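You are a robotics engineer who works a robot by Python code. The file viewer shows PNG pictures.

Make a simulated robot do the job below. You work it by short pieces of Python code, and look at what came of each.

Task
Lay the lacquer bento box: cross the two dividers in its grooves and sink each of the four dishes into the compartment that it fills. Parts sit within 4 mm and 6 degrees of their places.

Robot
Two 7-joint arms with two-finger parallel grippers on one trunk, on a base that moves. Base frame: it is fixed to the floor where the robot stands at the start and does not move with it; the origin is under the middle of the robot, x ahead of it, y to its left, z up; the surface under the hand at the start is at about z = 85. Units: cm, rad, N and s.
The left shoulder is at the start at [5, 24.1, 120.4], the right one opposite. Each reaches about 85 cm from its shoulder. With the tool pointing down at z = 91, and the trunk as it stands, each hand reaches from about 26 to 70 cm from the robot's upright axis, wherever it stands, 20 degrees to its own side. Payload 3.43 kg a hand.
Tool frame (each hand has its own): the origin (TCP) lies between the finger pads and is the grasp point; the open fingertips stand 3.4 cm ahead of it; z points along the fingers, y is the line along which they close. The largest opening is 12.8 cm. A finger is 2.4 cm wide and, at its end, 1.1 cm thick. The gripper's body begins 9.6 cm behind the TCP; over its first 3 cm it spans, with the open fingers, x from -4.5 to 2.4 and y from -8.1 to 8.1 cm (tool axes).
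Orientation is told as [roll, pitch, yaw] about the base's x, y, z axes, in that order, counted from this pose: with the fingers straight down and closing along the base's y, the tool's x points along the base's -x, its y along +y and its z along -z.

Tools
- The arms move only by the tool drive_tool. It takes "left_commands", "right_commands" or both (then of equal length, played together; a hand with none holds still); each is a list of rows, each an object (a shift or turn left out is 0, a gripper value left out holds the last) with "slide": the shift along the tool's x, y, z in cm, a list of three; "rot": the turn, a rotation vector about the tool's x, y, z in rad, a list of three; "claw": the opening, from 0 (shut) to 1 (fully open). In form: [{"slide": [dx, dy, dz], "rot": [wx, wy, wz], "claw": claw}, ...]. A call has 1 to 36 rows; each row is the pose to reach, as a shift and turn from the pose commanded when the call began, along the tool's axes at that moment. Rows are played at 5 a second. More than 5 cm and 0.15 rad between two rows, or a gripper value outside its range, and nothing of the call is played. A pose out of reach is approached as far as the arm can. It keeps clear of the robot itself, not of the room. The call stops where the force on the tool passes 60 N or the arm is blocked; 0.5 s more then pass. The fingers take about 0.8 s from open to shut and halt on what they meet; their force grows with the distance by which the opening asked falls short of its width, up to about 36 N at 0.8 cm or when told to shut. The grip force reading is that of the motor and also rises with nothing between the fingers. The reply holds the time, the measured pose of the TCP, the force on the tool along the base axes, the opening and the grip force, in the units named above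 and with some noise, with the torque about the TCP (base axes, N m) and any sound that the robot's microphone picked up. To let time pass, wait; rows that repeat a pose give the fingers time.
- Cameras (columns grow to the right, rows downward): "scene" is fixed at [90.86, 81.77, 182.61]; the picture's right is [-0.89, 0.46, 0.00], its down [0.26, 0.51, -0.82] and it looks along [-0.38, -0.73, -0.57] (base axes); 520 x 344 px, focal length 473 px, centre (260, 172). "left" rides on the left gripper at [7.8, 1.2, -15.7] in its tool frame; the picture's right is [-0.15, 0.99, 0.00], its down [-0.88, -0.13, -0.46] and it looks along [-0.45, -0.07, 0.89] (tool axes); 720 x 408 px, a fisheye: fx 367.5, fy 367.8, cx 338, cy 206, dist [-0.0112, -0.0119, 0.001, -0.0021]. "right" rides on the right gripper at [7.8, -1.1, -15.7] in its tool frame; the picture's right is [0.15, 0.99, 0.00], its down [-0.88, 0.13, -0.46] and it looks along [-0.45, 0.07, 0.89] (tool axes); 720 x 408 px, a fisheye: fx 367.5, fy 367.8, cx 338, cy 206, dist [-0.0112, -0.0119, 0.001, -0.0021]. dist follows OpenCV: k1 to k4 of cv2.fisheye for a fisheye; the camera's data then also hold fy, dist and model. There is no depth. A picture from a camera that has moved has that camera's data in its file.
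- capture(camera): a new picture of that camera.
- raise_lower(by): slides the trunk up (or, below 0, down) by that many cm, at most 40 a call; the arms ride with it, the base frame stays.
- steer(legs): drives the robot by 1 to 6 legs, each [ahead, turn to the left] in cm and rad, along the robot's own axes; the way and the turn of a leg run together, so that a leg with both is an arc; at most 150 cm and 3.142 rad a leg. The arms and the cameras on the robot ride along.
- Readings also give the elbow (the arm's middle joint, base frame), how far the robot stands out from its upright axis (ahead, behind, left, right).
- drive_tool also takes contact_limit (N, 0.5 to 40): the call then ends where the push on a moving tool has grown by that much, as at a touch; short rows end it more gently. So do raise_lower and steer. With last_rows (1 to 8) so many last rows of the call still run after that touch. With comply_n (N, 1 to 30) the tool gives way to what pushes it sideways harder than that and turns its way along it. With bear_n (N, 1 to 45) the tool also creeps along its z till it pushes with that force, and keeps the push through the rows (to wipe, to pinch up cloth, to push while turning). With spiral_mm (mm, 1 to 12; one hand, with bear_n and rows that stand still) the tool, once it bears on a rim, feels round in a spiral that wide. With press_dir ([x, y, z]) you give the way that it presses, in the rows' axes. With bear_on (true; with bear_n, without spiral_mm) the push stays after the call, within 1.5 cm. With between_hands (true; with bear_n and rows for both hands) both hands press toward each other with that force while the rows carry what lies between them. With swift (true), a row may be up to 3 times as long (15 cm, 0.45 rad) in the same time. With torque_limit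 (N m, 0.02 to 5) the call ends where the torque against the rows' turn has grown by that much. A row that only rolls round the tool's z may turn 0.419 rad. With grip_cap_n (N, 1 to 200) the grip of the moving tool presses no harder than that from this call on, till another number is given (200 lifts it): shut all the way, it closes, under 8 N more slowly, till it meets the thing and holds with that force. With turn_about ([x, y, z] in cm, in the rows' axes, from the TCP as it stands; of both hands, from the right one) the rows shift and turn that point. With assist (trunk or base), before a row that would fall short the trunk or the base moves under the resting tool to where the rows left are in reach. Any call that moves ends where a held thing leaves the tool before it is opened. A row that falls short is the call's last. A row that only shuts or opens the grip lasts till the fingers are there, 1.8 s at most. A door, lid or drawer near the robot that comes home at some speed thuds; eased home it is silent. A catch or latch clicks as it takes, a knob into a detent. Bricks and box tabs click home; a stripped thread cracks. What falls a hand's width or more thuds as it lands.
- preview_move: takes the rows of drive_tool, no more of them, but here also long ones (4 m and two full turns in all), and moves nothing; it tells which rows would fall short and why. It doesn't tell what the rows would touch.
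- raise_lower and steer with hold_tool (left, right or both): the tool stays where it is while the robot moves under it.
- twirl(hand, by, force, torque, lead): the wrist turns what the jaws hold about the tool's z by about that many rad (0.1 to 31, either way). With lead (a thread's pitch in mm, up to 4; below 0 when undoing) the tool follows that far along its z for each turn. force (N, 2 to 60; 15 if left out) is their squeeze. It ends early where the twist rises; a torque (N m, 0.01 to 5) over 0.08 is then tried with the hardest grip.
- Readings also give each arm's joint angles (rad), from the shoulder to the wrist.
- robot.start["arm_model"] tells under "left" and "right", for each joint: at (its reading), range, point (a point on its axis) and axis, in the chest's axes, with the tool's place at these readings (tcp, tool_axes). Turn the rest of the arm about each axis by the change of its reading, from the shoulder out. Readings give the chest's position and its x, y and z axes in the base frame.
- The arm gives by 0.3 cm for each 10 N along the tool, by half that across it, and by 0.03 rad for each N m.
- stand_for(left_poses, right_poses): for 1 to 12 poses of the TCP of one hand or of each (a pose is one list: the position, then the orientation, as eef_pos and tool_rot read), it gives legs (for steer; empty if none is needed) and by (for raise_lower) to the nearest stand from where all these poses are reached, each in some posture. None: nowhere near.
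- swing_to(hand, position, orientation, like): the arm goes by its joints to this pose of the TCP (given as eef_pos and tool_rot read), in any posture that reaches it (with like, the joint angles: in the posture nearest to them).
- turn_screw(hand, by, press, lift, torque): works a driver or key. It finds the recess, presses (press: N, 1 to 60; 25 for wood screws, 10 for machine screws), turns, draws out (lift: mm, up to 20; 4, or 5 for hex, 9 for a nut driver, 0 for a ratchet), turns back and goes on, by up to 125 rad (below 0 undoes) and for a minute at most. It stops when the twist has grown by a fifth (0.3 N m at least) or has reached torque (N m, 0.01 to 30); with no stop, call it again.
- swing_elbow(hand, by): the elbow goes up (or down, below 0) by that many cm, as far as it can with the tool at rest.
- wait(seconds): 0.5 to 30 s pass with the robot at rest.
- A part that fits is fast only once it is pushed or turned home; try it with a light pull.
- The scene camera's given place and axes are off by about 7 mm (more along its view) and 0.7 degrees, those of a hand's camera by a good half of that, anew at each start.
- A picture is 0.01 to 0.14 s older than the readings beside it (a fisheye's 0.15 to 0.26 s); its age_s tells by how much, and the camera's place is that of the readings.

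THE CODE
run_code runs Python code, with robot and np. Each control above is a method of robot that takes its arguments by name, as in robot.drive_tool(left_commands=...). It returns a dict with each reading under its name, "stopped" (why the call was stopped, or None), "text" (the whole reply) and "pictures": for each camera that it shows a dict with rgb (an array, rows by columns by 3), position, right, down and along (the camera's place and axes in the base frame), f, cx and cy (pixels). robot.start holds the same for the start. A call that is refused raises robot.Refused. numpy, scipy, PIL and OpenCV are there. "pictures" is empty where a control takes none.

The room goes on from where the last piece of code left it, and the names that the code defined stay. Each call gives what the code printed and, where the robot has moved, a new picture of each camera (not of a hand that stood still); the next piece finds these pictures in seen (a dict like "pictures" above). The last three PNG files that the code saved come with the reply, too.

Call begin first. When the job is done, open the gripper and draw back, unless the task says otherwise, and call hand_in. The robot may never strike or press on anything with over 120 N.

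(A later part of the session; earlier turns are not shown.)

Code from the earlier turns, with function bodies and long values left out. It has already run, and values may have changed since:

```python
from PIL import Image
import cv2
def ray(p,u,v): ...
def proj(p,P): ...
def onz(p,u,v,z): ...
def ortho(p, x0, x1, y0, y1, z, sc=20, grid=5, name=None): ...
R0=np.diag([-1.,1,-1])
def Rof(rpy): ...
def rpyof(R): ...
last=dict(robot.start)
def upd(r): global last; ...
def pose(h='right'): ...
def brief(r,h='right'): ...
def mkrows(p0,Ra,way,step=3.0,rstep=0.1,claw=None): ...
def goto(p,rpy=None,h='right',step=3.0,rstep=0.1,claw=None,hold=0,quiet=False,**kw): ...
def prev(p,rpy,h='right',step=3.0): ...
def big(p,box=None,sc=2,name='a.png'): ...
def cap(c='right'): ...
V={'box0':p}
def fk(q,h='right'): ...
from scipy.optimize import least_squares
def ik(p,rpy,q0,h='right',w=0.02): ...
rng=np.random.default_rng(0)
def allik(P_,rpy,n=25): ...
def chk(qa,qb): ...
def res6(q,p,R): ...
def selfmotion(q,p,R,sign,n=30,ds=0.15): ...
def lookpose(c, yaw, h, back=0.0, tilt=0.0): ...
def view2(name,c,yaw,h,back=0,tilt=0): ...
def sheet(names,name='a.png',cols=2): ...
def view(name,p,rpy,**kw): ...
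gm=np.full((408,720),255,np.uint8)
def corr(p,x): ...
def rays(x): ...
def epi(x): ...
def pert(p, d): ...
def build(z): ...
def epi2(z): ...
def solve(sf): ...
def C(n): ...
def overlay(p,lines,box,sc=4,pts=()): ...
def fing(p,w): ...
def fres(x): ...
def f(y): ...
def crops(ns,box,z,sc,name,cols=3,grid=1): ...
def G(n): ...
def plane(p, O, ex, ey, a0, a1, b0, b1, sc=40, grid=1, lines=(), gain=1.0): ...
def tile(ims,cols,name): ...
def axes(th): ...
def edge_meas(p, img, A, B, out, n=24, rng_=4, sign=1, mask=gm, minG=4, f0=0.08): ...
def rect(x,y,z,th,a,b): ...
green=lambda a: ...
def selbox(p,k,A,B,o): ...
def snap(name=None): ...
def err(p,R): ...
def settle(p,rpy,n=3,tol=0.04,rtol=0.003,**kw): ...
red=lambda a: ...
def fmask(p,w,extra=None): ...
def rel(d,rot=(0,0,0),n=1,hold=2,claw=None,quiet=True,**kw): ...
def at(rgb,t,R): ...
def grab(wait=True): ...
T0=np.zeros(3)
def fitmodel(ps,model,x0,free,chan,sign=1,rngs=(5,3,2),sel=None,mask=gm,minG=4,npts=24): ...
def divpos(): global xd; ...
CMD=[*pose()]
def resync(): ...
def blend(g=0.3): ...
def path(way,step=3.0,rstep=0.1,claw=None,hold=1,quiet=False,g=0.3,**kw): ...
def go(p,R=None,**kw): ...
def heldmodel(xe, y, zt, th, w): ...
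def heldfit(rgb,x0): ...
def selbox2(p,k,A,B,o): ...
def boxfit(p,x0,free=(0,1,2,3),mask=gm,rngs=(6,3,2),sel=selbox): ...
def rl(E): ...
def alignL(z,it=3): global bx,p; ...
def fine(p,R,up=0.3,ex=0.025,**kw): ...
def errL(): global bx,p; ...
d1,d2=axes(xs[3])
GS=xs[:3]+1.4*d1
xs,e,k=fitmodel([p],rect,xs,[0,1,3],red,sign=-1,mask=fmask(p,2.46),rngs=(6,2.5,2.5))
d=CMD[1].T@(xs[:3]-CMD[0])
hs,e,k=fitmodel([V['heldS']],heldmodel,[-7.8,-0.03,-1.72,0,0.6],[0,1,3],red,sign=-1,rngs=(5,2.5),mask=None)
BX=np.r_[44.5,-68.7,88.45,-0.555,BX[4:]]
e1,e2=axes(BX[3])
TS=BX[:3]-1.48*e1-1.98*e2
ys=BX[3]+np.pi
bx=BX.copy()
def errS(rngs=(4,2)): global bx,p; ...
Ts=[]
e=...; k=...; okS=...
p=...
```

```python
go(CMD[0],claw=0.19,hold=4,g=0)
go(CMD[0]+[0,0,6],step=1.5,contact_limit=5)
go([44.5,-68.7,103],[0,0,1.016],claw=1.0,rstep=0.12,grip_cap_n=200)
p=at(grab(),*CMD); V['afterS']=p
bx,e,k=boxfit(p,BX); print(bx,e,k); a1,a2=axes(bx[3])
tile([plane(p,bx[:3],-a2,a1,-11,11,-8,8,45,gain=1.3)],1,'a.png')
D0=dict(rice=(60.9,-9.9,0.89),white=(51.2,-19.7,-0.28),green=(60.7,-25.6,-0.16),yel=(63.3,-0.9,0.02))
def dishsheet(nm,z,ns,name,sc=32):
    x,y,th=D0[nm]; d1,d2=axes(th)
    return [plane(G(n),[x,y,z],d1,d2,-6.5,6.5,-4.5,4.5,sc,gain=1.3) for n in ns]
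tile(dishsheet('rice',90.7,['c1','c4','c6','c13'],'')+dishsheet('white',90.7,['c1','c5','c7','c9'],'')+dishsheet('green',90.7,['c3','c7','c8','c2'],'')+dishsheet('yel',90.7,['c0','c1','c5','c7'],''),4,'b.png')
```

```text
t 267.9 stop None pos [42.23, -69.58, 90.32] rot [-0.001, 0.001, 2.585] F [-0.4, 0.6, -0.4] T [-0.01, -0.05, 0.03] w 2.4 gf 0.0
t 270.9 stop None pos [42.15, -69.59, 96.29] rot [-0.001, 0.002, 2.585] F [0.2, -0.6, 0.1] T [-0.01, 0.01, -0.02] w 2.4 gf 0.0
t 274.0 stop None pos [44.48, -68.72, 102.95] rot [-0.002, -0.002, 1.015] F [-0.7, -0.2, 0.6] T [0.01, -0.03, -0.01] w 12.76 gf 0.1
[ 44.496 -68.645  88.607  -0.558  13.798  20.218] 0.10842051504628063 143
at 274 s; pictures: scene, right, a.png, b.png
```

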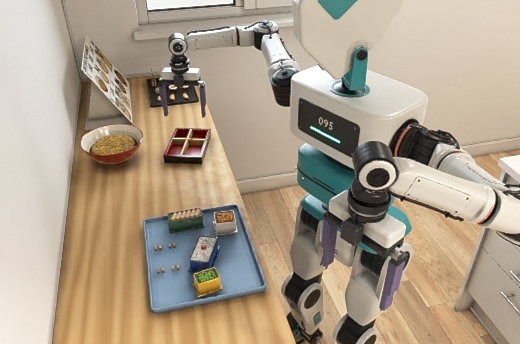

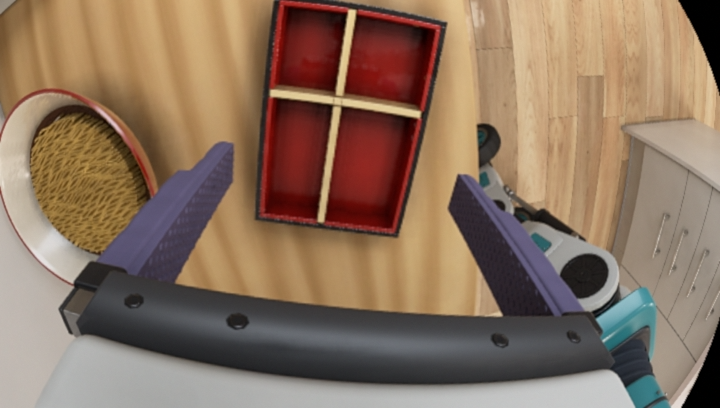

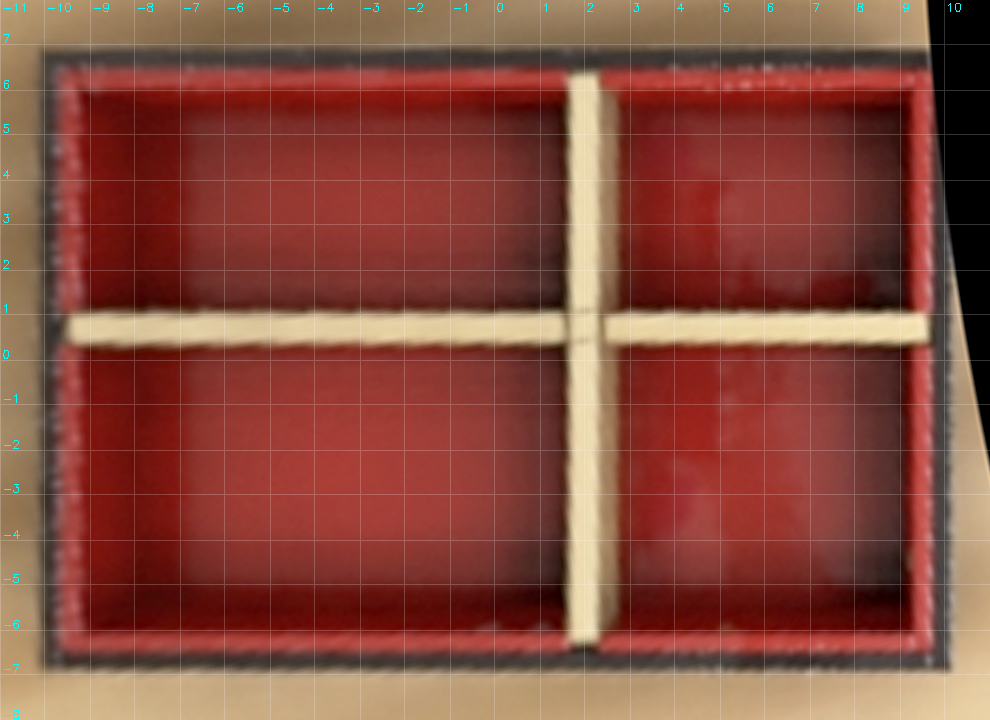

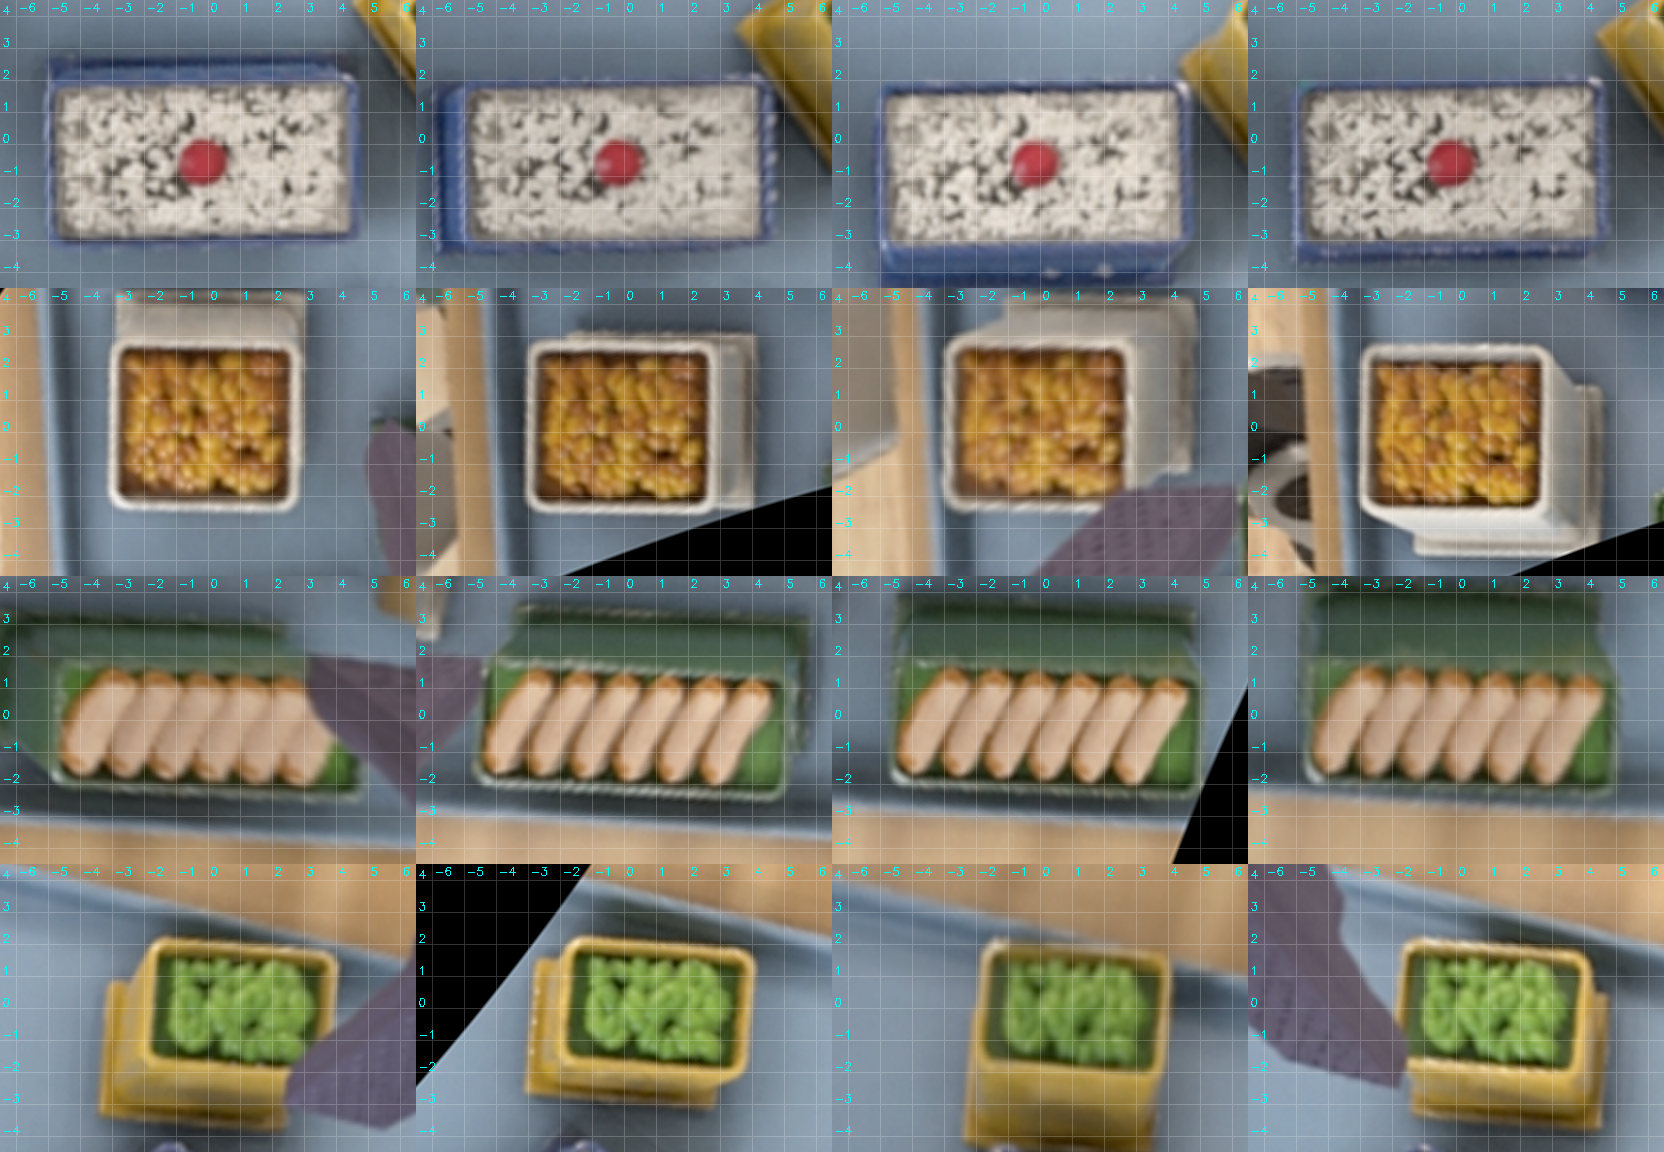

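```python
D0=dict(rice=(61.17,-10.5,0.905),white=(51.2,-19.55,-0.28),green=(60.65,-25.8,-0.205),yel=(64.05,-0.9,-0.05))
def dishsheet(nm,z,ns,sc=45,a=6.5):
    x,y,th=D0[nm]; d1,d2=axes(th)
    return [plane(G(n),[x,y,z],d1,d2,-a,a,-4.5,4.5,sc,gain=1.4) for n in ns]
tile(dishsheet('white',86.35,['c1','c5','c7','c9','c13','c12'],55,4.5)+dishsheet('yel',86.35,['c0','c1','c7'],55,4.5),3,'a.png')
tile(dishsheet('rice',86.35,['c1','c4','c6','c12','c9','c11'],40)+dishsheet('green',86.35,['c7','c8','c11'],40),3,'b.png')
```

```text
at 274 s; pictures: a.png, b.png
```

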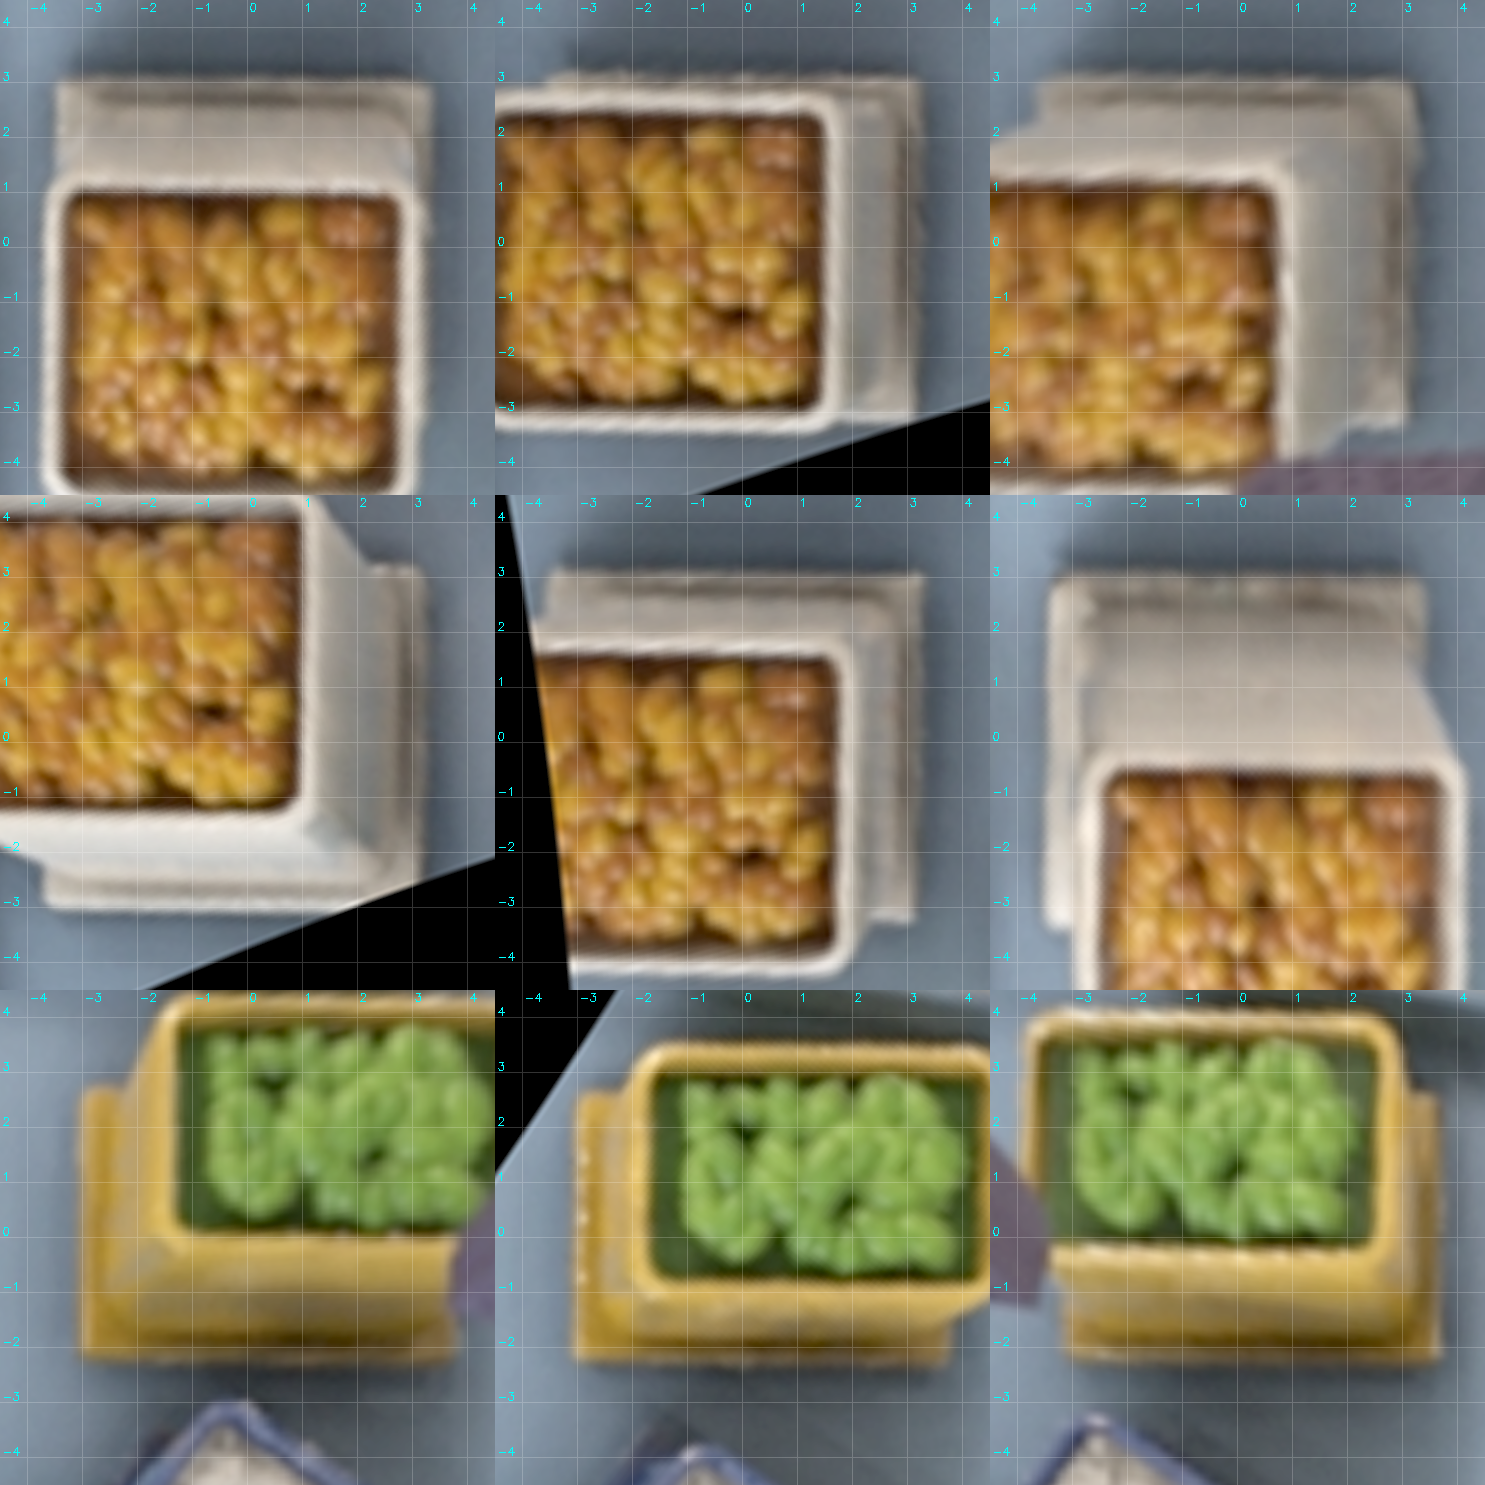

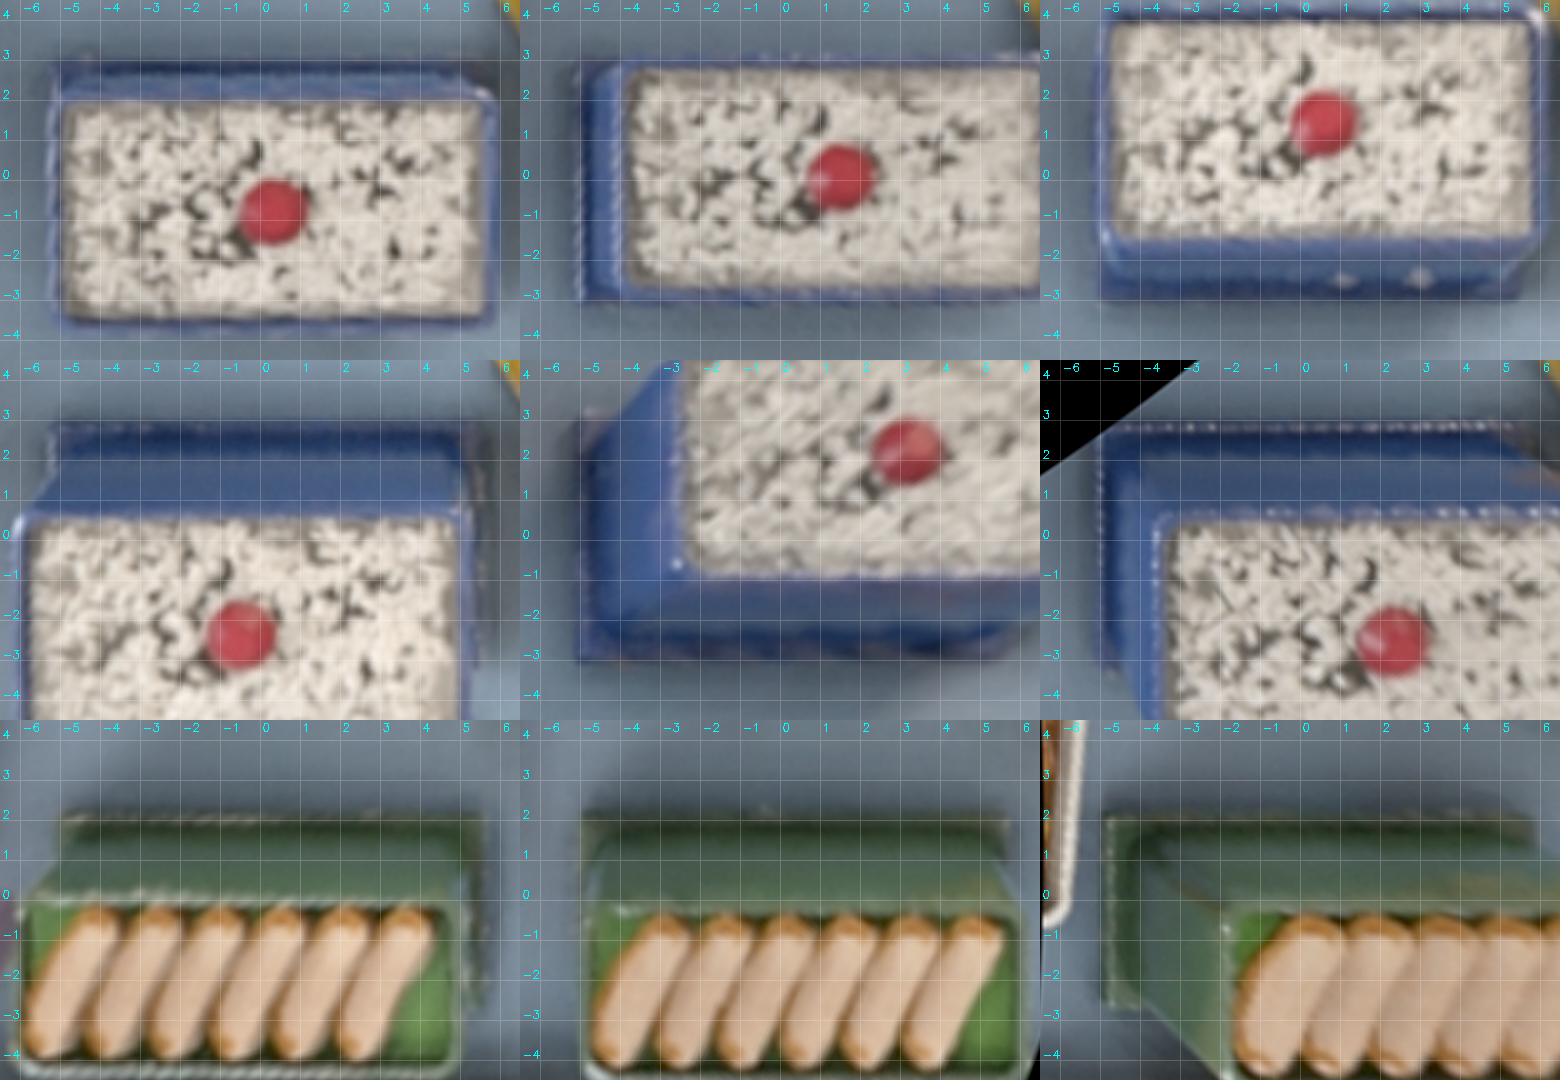

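```python
CH=dict(g=lambda a:a[...,1],r=lambda a:a[...,0],rg=lambda a:a[...,0]-a[...,1],l=lambda a:a.mean(-1),b=lambda a:a[...,2],
        rb=lambda a:a[...,0]-a[...,2],gb=lambda a:a[...,1]-a[...,2])
def fit2(ps,model,x0,free,rngs=(5,3,2),minG=4,dens=2.5,ret=False):
    # model(*x,p) -> list of (A,B,out,chan,sign)
    x=np.array(x0,float); imgs=[{c:f(p['rgb'].astype(float)) for c,f in CH.items()} for p in ps]
    for rg_ in rngs:
        ms=[]
        for p,im in zip(ps,imgs):
            for k,(A,B,o,c,sg) in enumerate(model(x,p)):
                if c is None: continue
                r=edge_meas(p,im[c],A,B,o,n=max(4,int(np.linalg.norm(A-B)*dens)),rng_=rg_,sign=sg,mask=p.get('mask',gm),minG=minG,f0=0.04)
                if r: ms.append((p,k,np.array([a[0] for a in r]),np.array([a[1] for a in r]),np.array([a[2] for a in r])))
        def parts(xx):
            out=[];cache={}
            for p,k,fs,uv,nn in ms:
                if id(p) not in cache: cache[id(p)]=model(xx,p)
                E=cache[id(p)]; out.append(((proj(p,E[k][0]+fs[:,None]*(E[k][1]-E[k][0]))-uv)*nn).sum(1))
            return out
        def f(y):
            xx=x.copy();xx[free]=y
            return np.concatenate(parts(xx)+[(y-x[free])*1.0])
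        s=least_squares(f,x[free],loss='soft_l1',f_scale=.3); x[free]=s.x
    info={m[1]:(len(r),round(float(np.median(r)),2)) for m,r in zip(ms,parts(x))}
    return x,np.median(abs(s.fun)),info
def boxmodel(x,p):
    X,Y,Zr,th,la,lb,bl,as_,wd,dz=x; a1,a2=axes(th); c=np.array([X,Y,Zr]); E=[]
    for A,B,o in rect(X,Y,Zr,th,13.8,20.22): E.append((A,B,o,'g' if (p['position']-A)@o<0.2 else None,1))
    for A,B,o in rect(X,Y,Zr,th,la,lb): E.append((A,B,o,'rg',-1))
    c=c-[0,0,dz]
    for s_ in (1,-1):
        for u0,u1 in ((-9.0,1.3),(2.6,9.0)): E.append((c+a1*(bl+s_*wd/2)-a2*u0,c+a1*(bl+s_*wd/2)-a2*u1,a1*s_,'b',-1))
    for s_ in (1,-1):
        for u0,u1 in ((-5.8,0.1),(1.3,5.8)): E.append((c-a2*(as_+s_*wd/2)+a1*u0,c-a2*(as_+s_*wd/2)+a1*u1,-a2*s_,'b',-1))
    return E
BM=np.r_[bx[:4],12.94,19.36,0.69,1.97,0.62,0.05]
BM,e,info=fit2([V['afterS']],boxmodel,BM,[0,1,2,3,4,5,6,7,8]); print(BM,e,info)
go([45,-69,101],[0,0,-0.555],rstep=0.12); V['afterS2']=at(grab(),*CMD)
BM2,e,info=fit2([V['afterS2']],boxmodel,BM,[0,1,2,3,4,5,6,7,8]); print(BM2,e,info)
```

```text
[ 44.482 -68.648  88.604  -0.558  12.927  19.363   0.713   1.962   0.646   0.05 ] 0.10148279708837107 {0: (49, -0.1), 1: (34, -0.05), 2: (50, 0.0), 3: (16, 0.21), 4: (48, 0.1), 5: (32, 0.1), 6: (48, -0.1), 7: (22, -0.09), 8: (25, -0.01), 9: (16, -0.07), 10: (25, -0.1), 11: (16, 0.06), 12: (14, 0.1), 13: (11, 0.0), 14: (14, -0.01), 15: (11, 0.19)}
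t 277.6 stop None pos [45.05, -69.07, 100.89] rot [-0.004, 0.001, -0.557] F [0.2, 0.1, -0.4] T [0.01, 0.02, -0.01] w 12.76 gf 0.0
[ 44.483 -68.67   88.514  -0.555  12.919  19.358   0.74    1.978   0.631   0.05 ] 0.10388633150937511 {0: (46, -0.0), 1: (22, -0.2), 2: (50, 0.0), 3: (23, 0.0), 4: (45, -0.0), 5: (22, 0.1), 6: (48, 0.0), 7: (21, -0.09), 8: (25, 0.11), 9: (16, -0.04), 10: (25, 0.0), 11: (16, 0.1), 12: (14, 0.1), 13: (11, -0.29), 14: (14, -0.19), 15: (11, 0.11)}
at 278 s; pictures: scene, right
```

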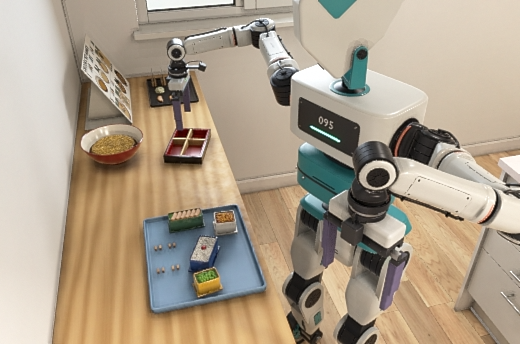

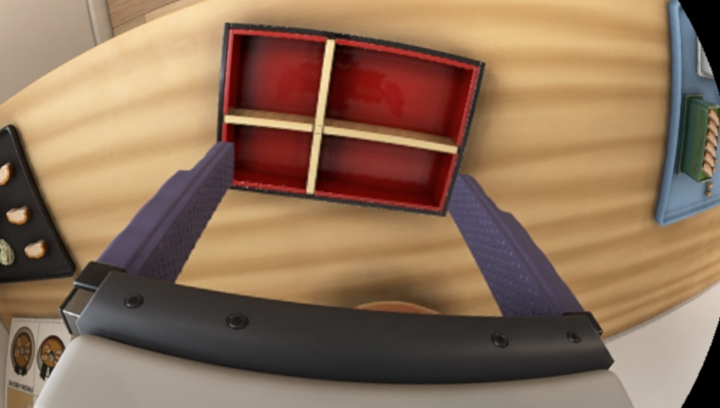

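```python
BM=np.r_[44.49,-68.66,88.55,-0.556,12.925,19.36,0.72,1.97,0.635,0.05]
DS=dict(rice=dict(c=(61.24,-10.46),th=0.905,L=10.66,W=6.17,comp=(-3.805,-2.82)),
        green=dict(c=(60.9,-26.1),th=-0.205,L=10.66,W=4.82,comp=(-3.805,3.54)),
        white=dict(c=(51.03,-19.52),th=-0.295,L=6.75,W=6.17,comp=(5.775,-2.82)),
        yel=dict(c=(64.33,-0.71),th=-0.055,L=6.75,W=4.82,comp=(5.775,3.54)))
ZT=90.75; ZF=86.35
def rl2(L,W,col,cx=0,cy=0): return [([(cx-W/2,cy-L/2),(cx+W/2,cy-L/2),(cx+W/2,cy+L/2),(cx-W/2,cy+L/2),(cx-W/2,cy-L/2)],col)]
def showdish(p,nm,c,th,zt,zf,name='a.png',sc=60):
    d=DS[nm]; d1,d2=axes(th)
    tile([plane(p,[c[0],c[1],zt],d2,d1,-5,5,-7,7,sc,gain=1.4,lines=rl2(d['L']-.8,d['W']-.8,(255,255,0))),
          plane(p,[c[0],c[1],zf],d2,d1,-5,5,-7,7,sc,gain=1.4,lines=rl2(d['L'],d['W'],(255,0,0)))],2,name)
def over(nm):
    d=DS[nm]; op=(d['W']-.8+2.0)/12.8
    go([55,-40,103],[0,0,(d['th']+rpyof(CMD[1])[2])/2],claw=op)
    go([*d['c'],101],[0,0,d['th']])
    go([*d['c'],95.5],step=1.5,contact_limit=4)
    p=at(grab(),*CMD); showdish(p,nm,d['c'],d['th'],ZT,ZF); return p
p=over('rice')
```

```text
t 280.9 stop None pos [55.1, -39.99, 103.16] rot [0.003, -0.001, 0.179] F [-0.1, 0.3, 0.5] T [-0.01, -0.01, -0.01] w 7.34 gf 0.0
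t 283.7 stop None pos [61.27, -10.41, 101.07] rot [0.006, 0.003, 0.903] F [-0.2, 0.7, -0.2] T [-0.01, 0.02, -0.02] w 7.34 gf 0.0
t 286.2 stop None pos [61.08, -10.4, 95.67] rot [0.004, 0.005, 0.903] F [0.3, 0.2, -0.4] T [0.0, 0.01, 0.0] w 7.34 gf 0.1
at 287 s; pictures: scene, right, a.png
```

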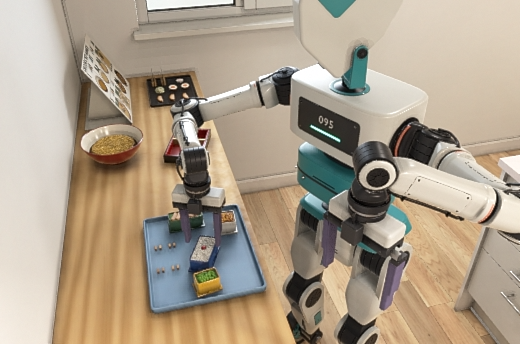

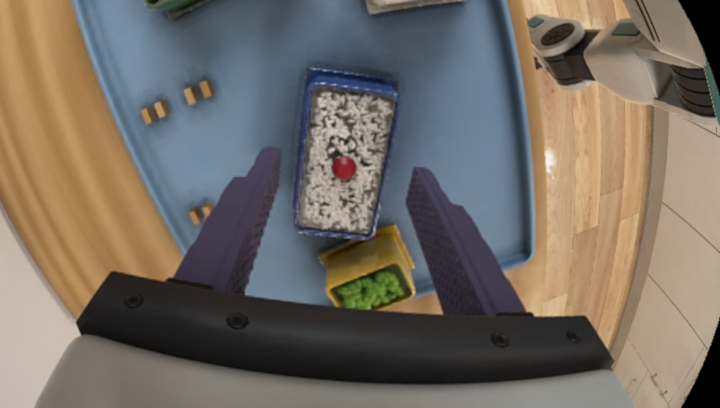

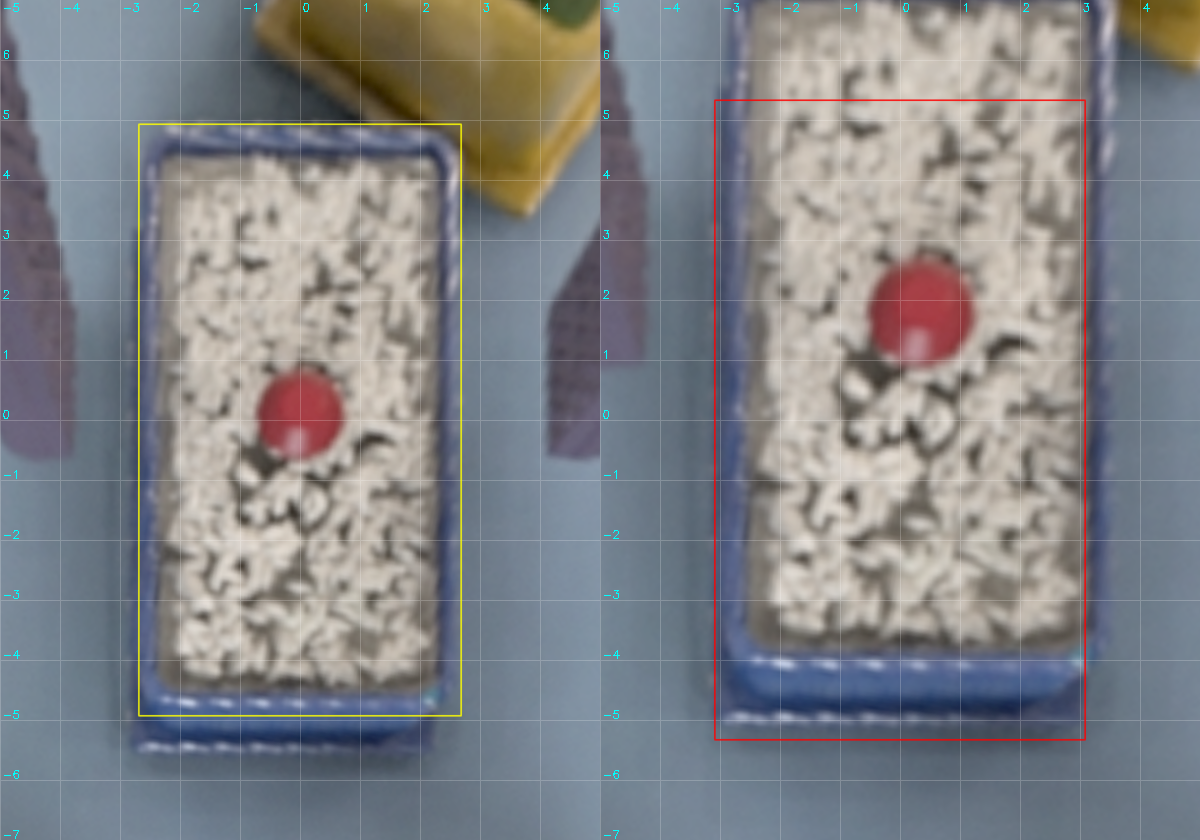

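```python
def pick(nm,dxy=(0,0),dth=0):
    d=DS[nm]; d1,d2=axes(d['th']); c=np.r_[d['c'],0]+d1*dxy[0]+d2*dxy[1]
    r=go([c[0],c[1],92.55],[0,0,d['th']+dth],step=0.6,contact_limit=4,g=0)
    if r['stopped']: return
    V['pre'+nm]=at(grab(),*CMD)
    go(CMD[0],claw=0.0,hold=8,grip_cap_n=18,g=0)
    V['grip'+nm]=at(grab(),T0,R0); brief(last)
    go(CMD[0]+[0,0,7],step=.8,contact_limit=10,g=0)
    V['held'+nm]=at(grab(),T0,R0); brief(last)
    showdish(V['held'+nm],nm,(0,0),0,ZT-92.55,ZF-92.55,sc=70)
pick('rice',(0.05,-0.03),-0.01)
```

```text
t 288.3 stop None pos [61.06, -10.42, 92.53] rot [-0.003, 0.002, 0.895] F [0.2, 0.7, 0.1] T [0.02, 0.01, 0.01] w 7.34 gf 0.0
t 291.8 stop None pos [61.05, -10.39, 92.54] rot [-0.003, 0.0, 0.895] F [-0.6, -0.4, -0.1] T [0.01, 0.0, 0.03] w 5.57 gf 17.8
t 292.3 stop None pos [61.05, -10.39, 92.54] rot [-0.003, 0.002, 0.895] F [0.6, -0.2, -0.1] T [0.05, -0.02, 0.01] w 5.57 gf 17.9
t 295.7 stop None pos [61.31, -10.48, 99.42] rot [-0.001, 0.002, 0.895] F [0.5, -0.2, -1.9] T [0.01, 0.0, -0.01] w 5.57 gf 18.0
t 296.2 stop None pos [61.31, -10.47, 99.41] rot [-0.003, 0.002, 0.895] F [0.9, -0.2, -2.8] T [0.01, -0.01, 0.02] w 5.57 gf 18.1
at 296 s; pictures: scene, right, a.png
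```

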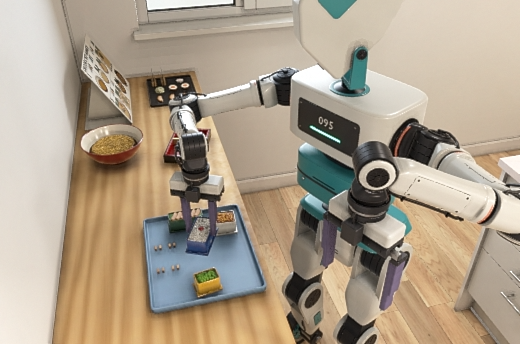

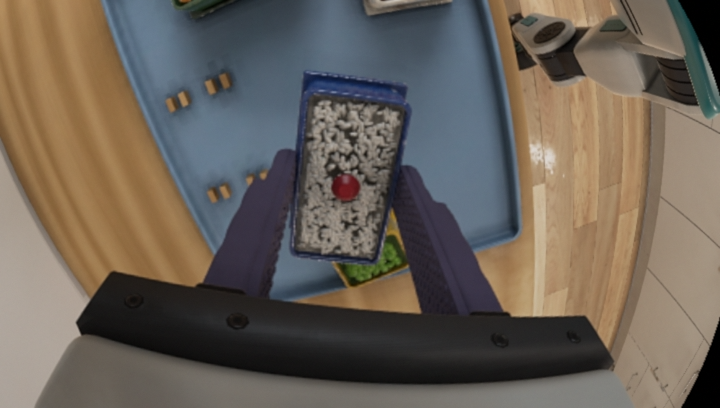

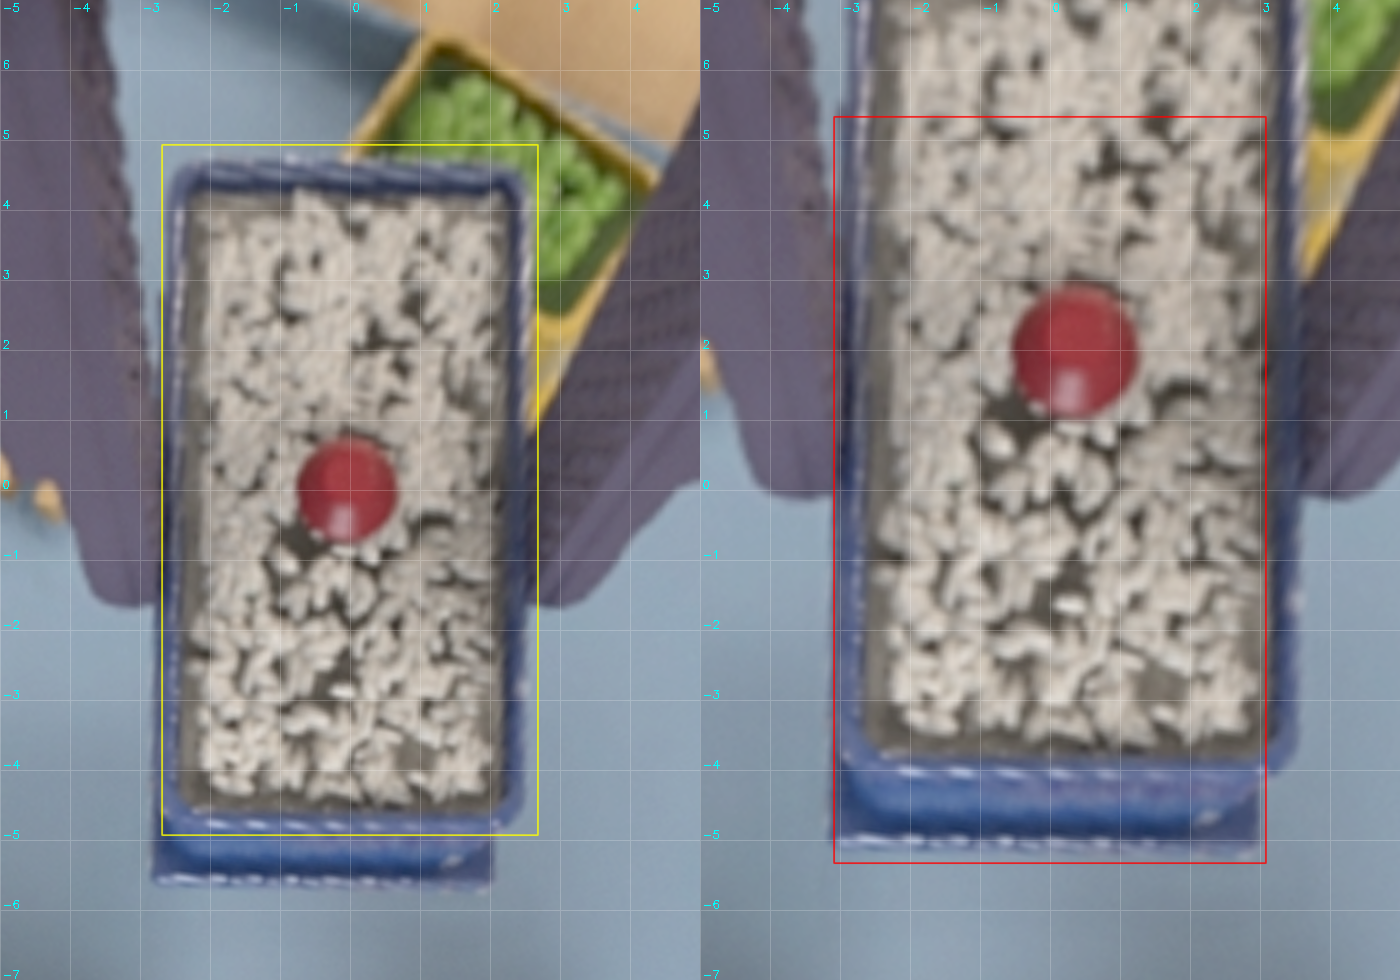

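```python
def hullmask(m,p,pts):
    cv2.fillConvexPoly(m,cv2.convexHull(np.round(proj(p,np.array(pts))).astype(np.int32)),0)
def boxpts(c,th,L,W,z0,z1):
    d1,d2=axes(th); return [np.r_[c[0],c[1],z]+d1*L/2*i+d2*W/2*j for i in (1,-1) for j in (1,-1) for z in (z0,z1)]
placed=[]
def compc(bm,nm):
    a1,a2=axes(bm[3]); a,b=DS[nm]['comp']; return bm[:3]-a2*a+a1*b
def fullmask(p,nm=None,w=12.8):
    m=fmask(p,w); t,R=p['tcp']; yaw=rpyof(R)[2]
    if nm:
        d=DS[nm]; hullmask(m,p,boxpts(t,yaw,d['L']+.5,d['W']+.5,t[2]-6.7,t[2]-6.0)+boxpts(t,yaw,d['L']-.3,d['W']-.3,t[2]-1.6,t[2]-1.6))
    for n in placed:
        d=DS[n]; hullmask(m,p,boxpts(compc(BM,n),BM[3]+np.pi/2,d['L']-.3,d['W']-.3,88.4,90.9))
    return m
def target(nm,bm):
    hx_,hy_,hth=DS[nm]['held']; yaw=bm[3]+np.pi/2-hth; d1,d2=axes(yaw)
    return compc(bm,nm)-d1*hx_-d2*hy_,yaw
def measure(nm,rngs=(5,3,2)):
    global bm,p
    p=at(grab(),*CMD); p['mask']=fullmask(p,nm,last['right_gripper_width']+.15)
    bm,e,info=fit2([p],boxmodel,bm,[0,1,2,3],rngs=rngs)
    T,yaw=target(nm,bm); d1,d2=axes(yaw); d=T-CMD[0]; dy=yaw-rpyof(CMD[1])[2]
    print('box',bm[:4],round(e,2),'along %.3f across %.3f yaw %.4f'%(d@d1,d@d2,dy))
    return T,yaw,d@d1,d@d2,dy,info
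def showplace(nm,name='a.png'):
    d=DS[nm]; c=compc(bm,nm); d1,d2=axes(bm[3]+np.pi/2); zf=CMD[0][2]-92.55+ZF
    tile([plane(p,[c[0],c[1],bm[2]],d2,d1,-5,5,-7.5,7,70,gain=1.5,lines=rl2(d['L']+.28,d['W']+.28,(0,255,0))),
          plane(p,[c[0],c[1],zf],d2,d1,-5,5,-7.5,7,70,gain=1.5,lines=rl2(d['L'],d['W'],(255,255,0)))],2,name)
def carry(nm):
    global bm
    bm=BM.copy(); T,yaw=target(nm,bm)
    go([CMD[0][0],CMD[0][1],101.5],step=2)
    path([([T[0],T[1],101.5],[0,0,yaw])],step=2.2,rstep=.07)
    go([T[0],T[1],96.2],step=1.0,contact_limit=4)
    T,yaw,a,b,dy,info=measure(nm,(7,3,2)); print(info)
    fine([T[0],T[1],95.7],[0,0,yaw],ex=0)
    T,yaw,a,b,dy,info=measure(nm); showplace(nm)
DS['rice']['held']=(0.13,-0.03,0.011)
carry('rice')
```

```text
t 296.9 stop None pos [61.22, -10.37, 101.3] rot [-0.001, 0.002, 0.895] F [0.3, 0.1, -2.8] T [-0.02, -0.01, -0.01] w 5.57 gf 18.0
t 302.7 stop None pos [43.89, -64.09, 101.25] rot [0.003, 0.002, 1.003] F [0.2, 0.9, -3.7] T [-0.02, -0.03, 0.03] w 5.57 gf 17.7
t 305.1 stop None pos [44.21, -64.0, 96.04] rot [0.003, 0.002, 1.003] F [0.5, -0.3, -3.0] T [-0.01, 0.03, 0.02] w 5.57 gf 18.2
box [ 44.434 -68.495  88.513  -0.554] 0.13 along 0.063 across 0.189 yaw 0.0024
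{0: (39, -0.21), 2: (15, 0.0), 4: (38, 0.1), 6: (13, 0.01), 8: (12, 0.26), 9: (7, 0.08), 11: (7, 0.12), 12: (14, -0.56), 13: (11, 0.13), 15: (11, -0.03)}
box [ 44.423 -68.494  88.529  -0.56 ] 0.17 along 0.012 across -0.012 yaw -0.0058
at 307 s; pictures: scene, right, a.png
```

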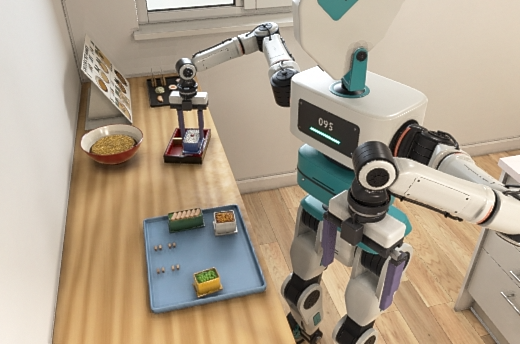

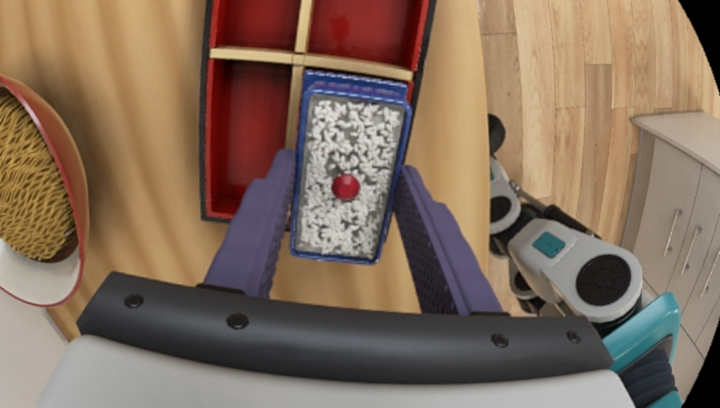

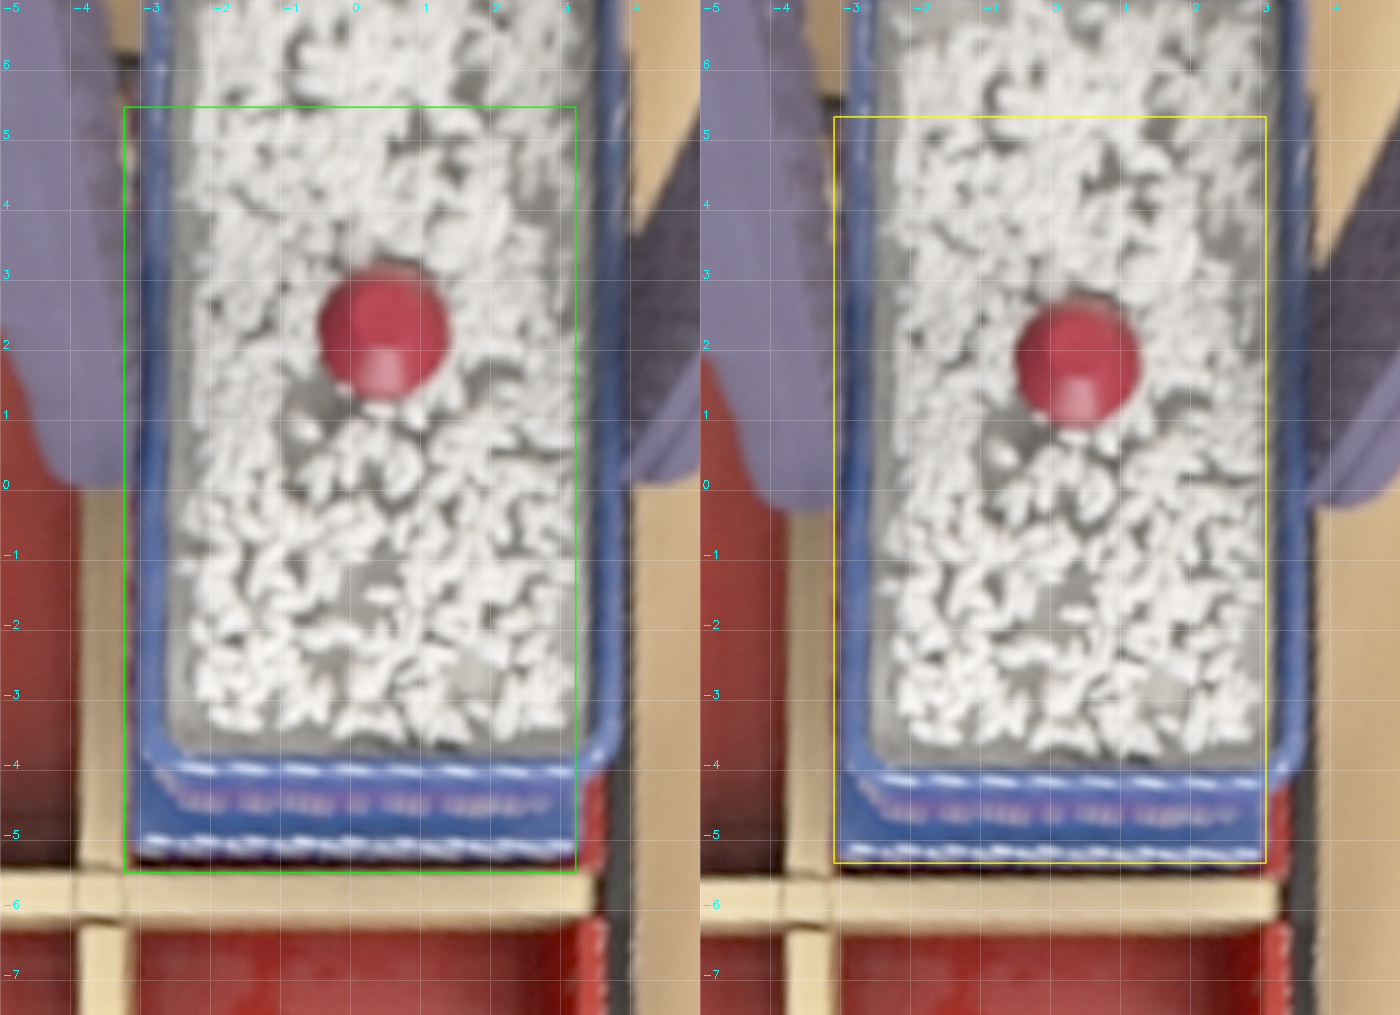

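```python
def sink(nm):
    r=go([CMD[0][0],CMD[0][1],91.9],step=0.16,contact_limit=4,g=0)
    global p
    p=at(grab(),*CMD); brief(last); big(p,(130,0,600,310),2.6,'a.png')
sink('rice')
```

```text
t 312.2 stop stopped in row 23 (right hand): the force on the tool changed by as much as was asked; the commanded pose now lies on the row's line, as far along as the tool got pos [44.14, -63.84, 92.49] rot [0.001, -0.006, 1.013] F [-0.2, 0.4, -2.7] T [0.02, 0.0, 0.01] w 5.55 gf 17.7
t 312.8 stop None pos [44.14, -63.84, 92.49] rot [0.001, -0.006, 1.013] F [0.8, 0.2, -2.2] T [-0.04, -0.01, -0.02] w 5.55 gf 17.3
at 313 s; pictures: scene, right, a.png
```

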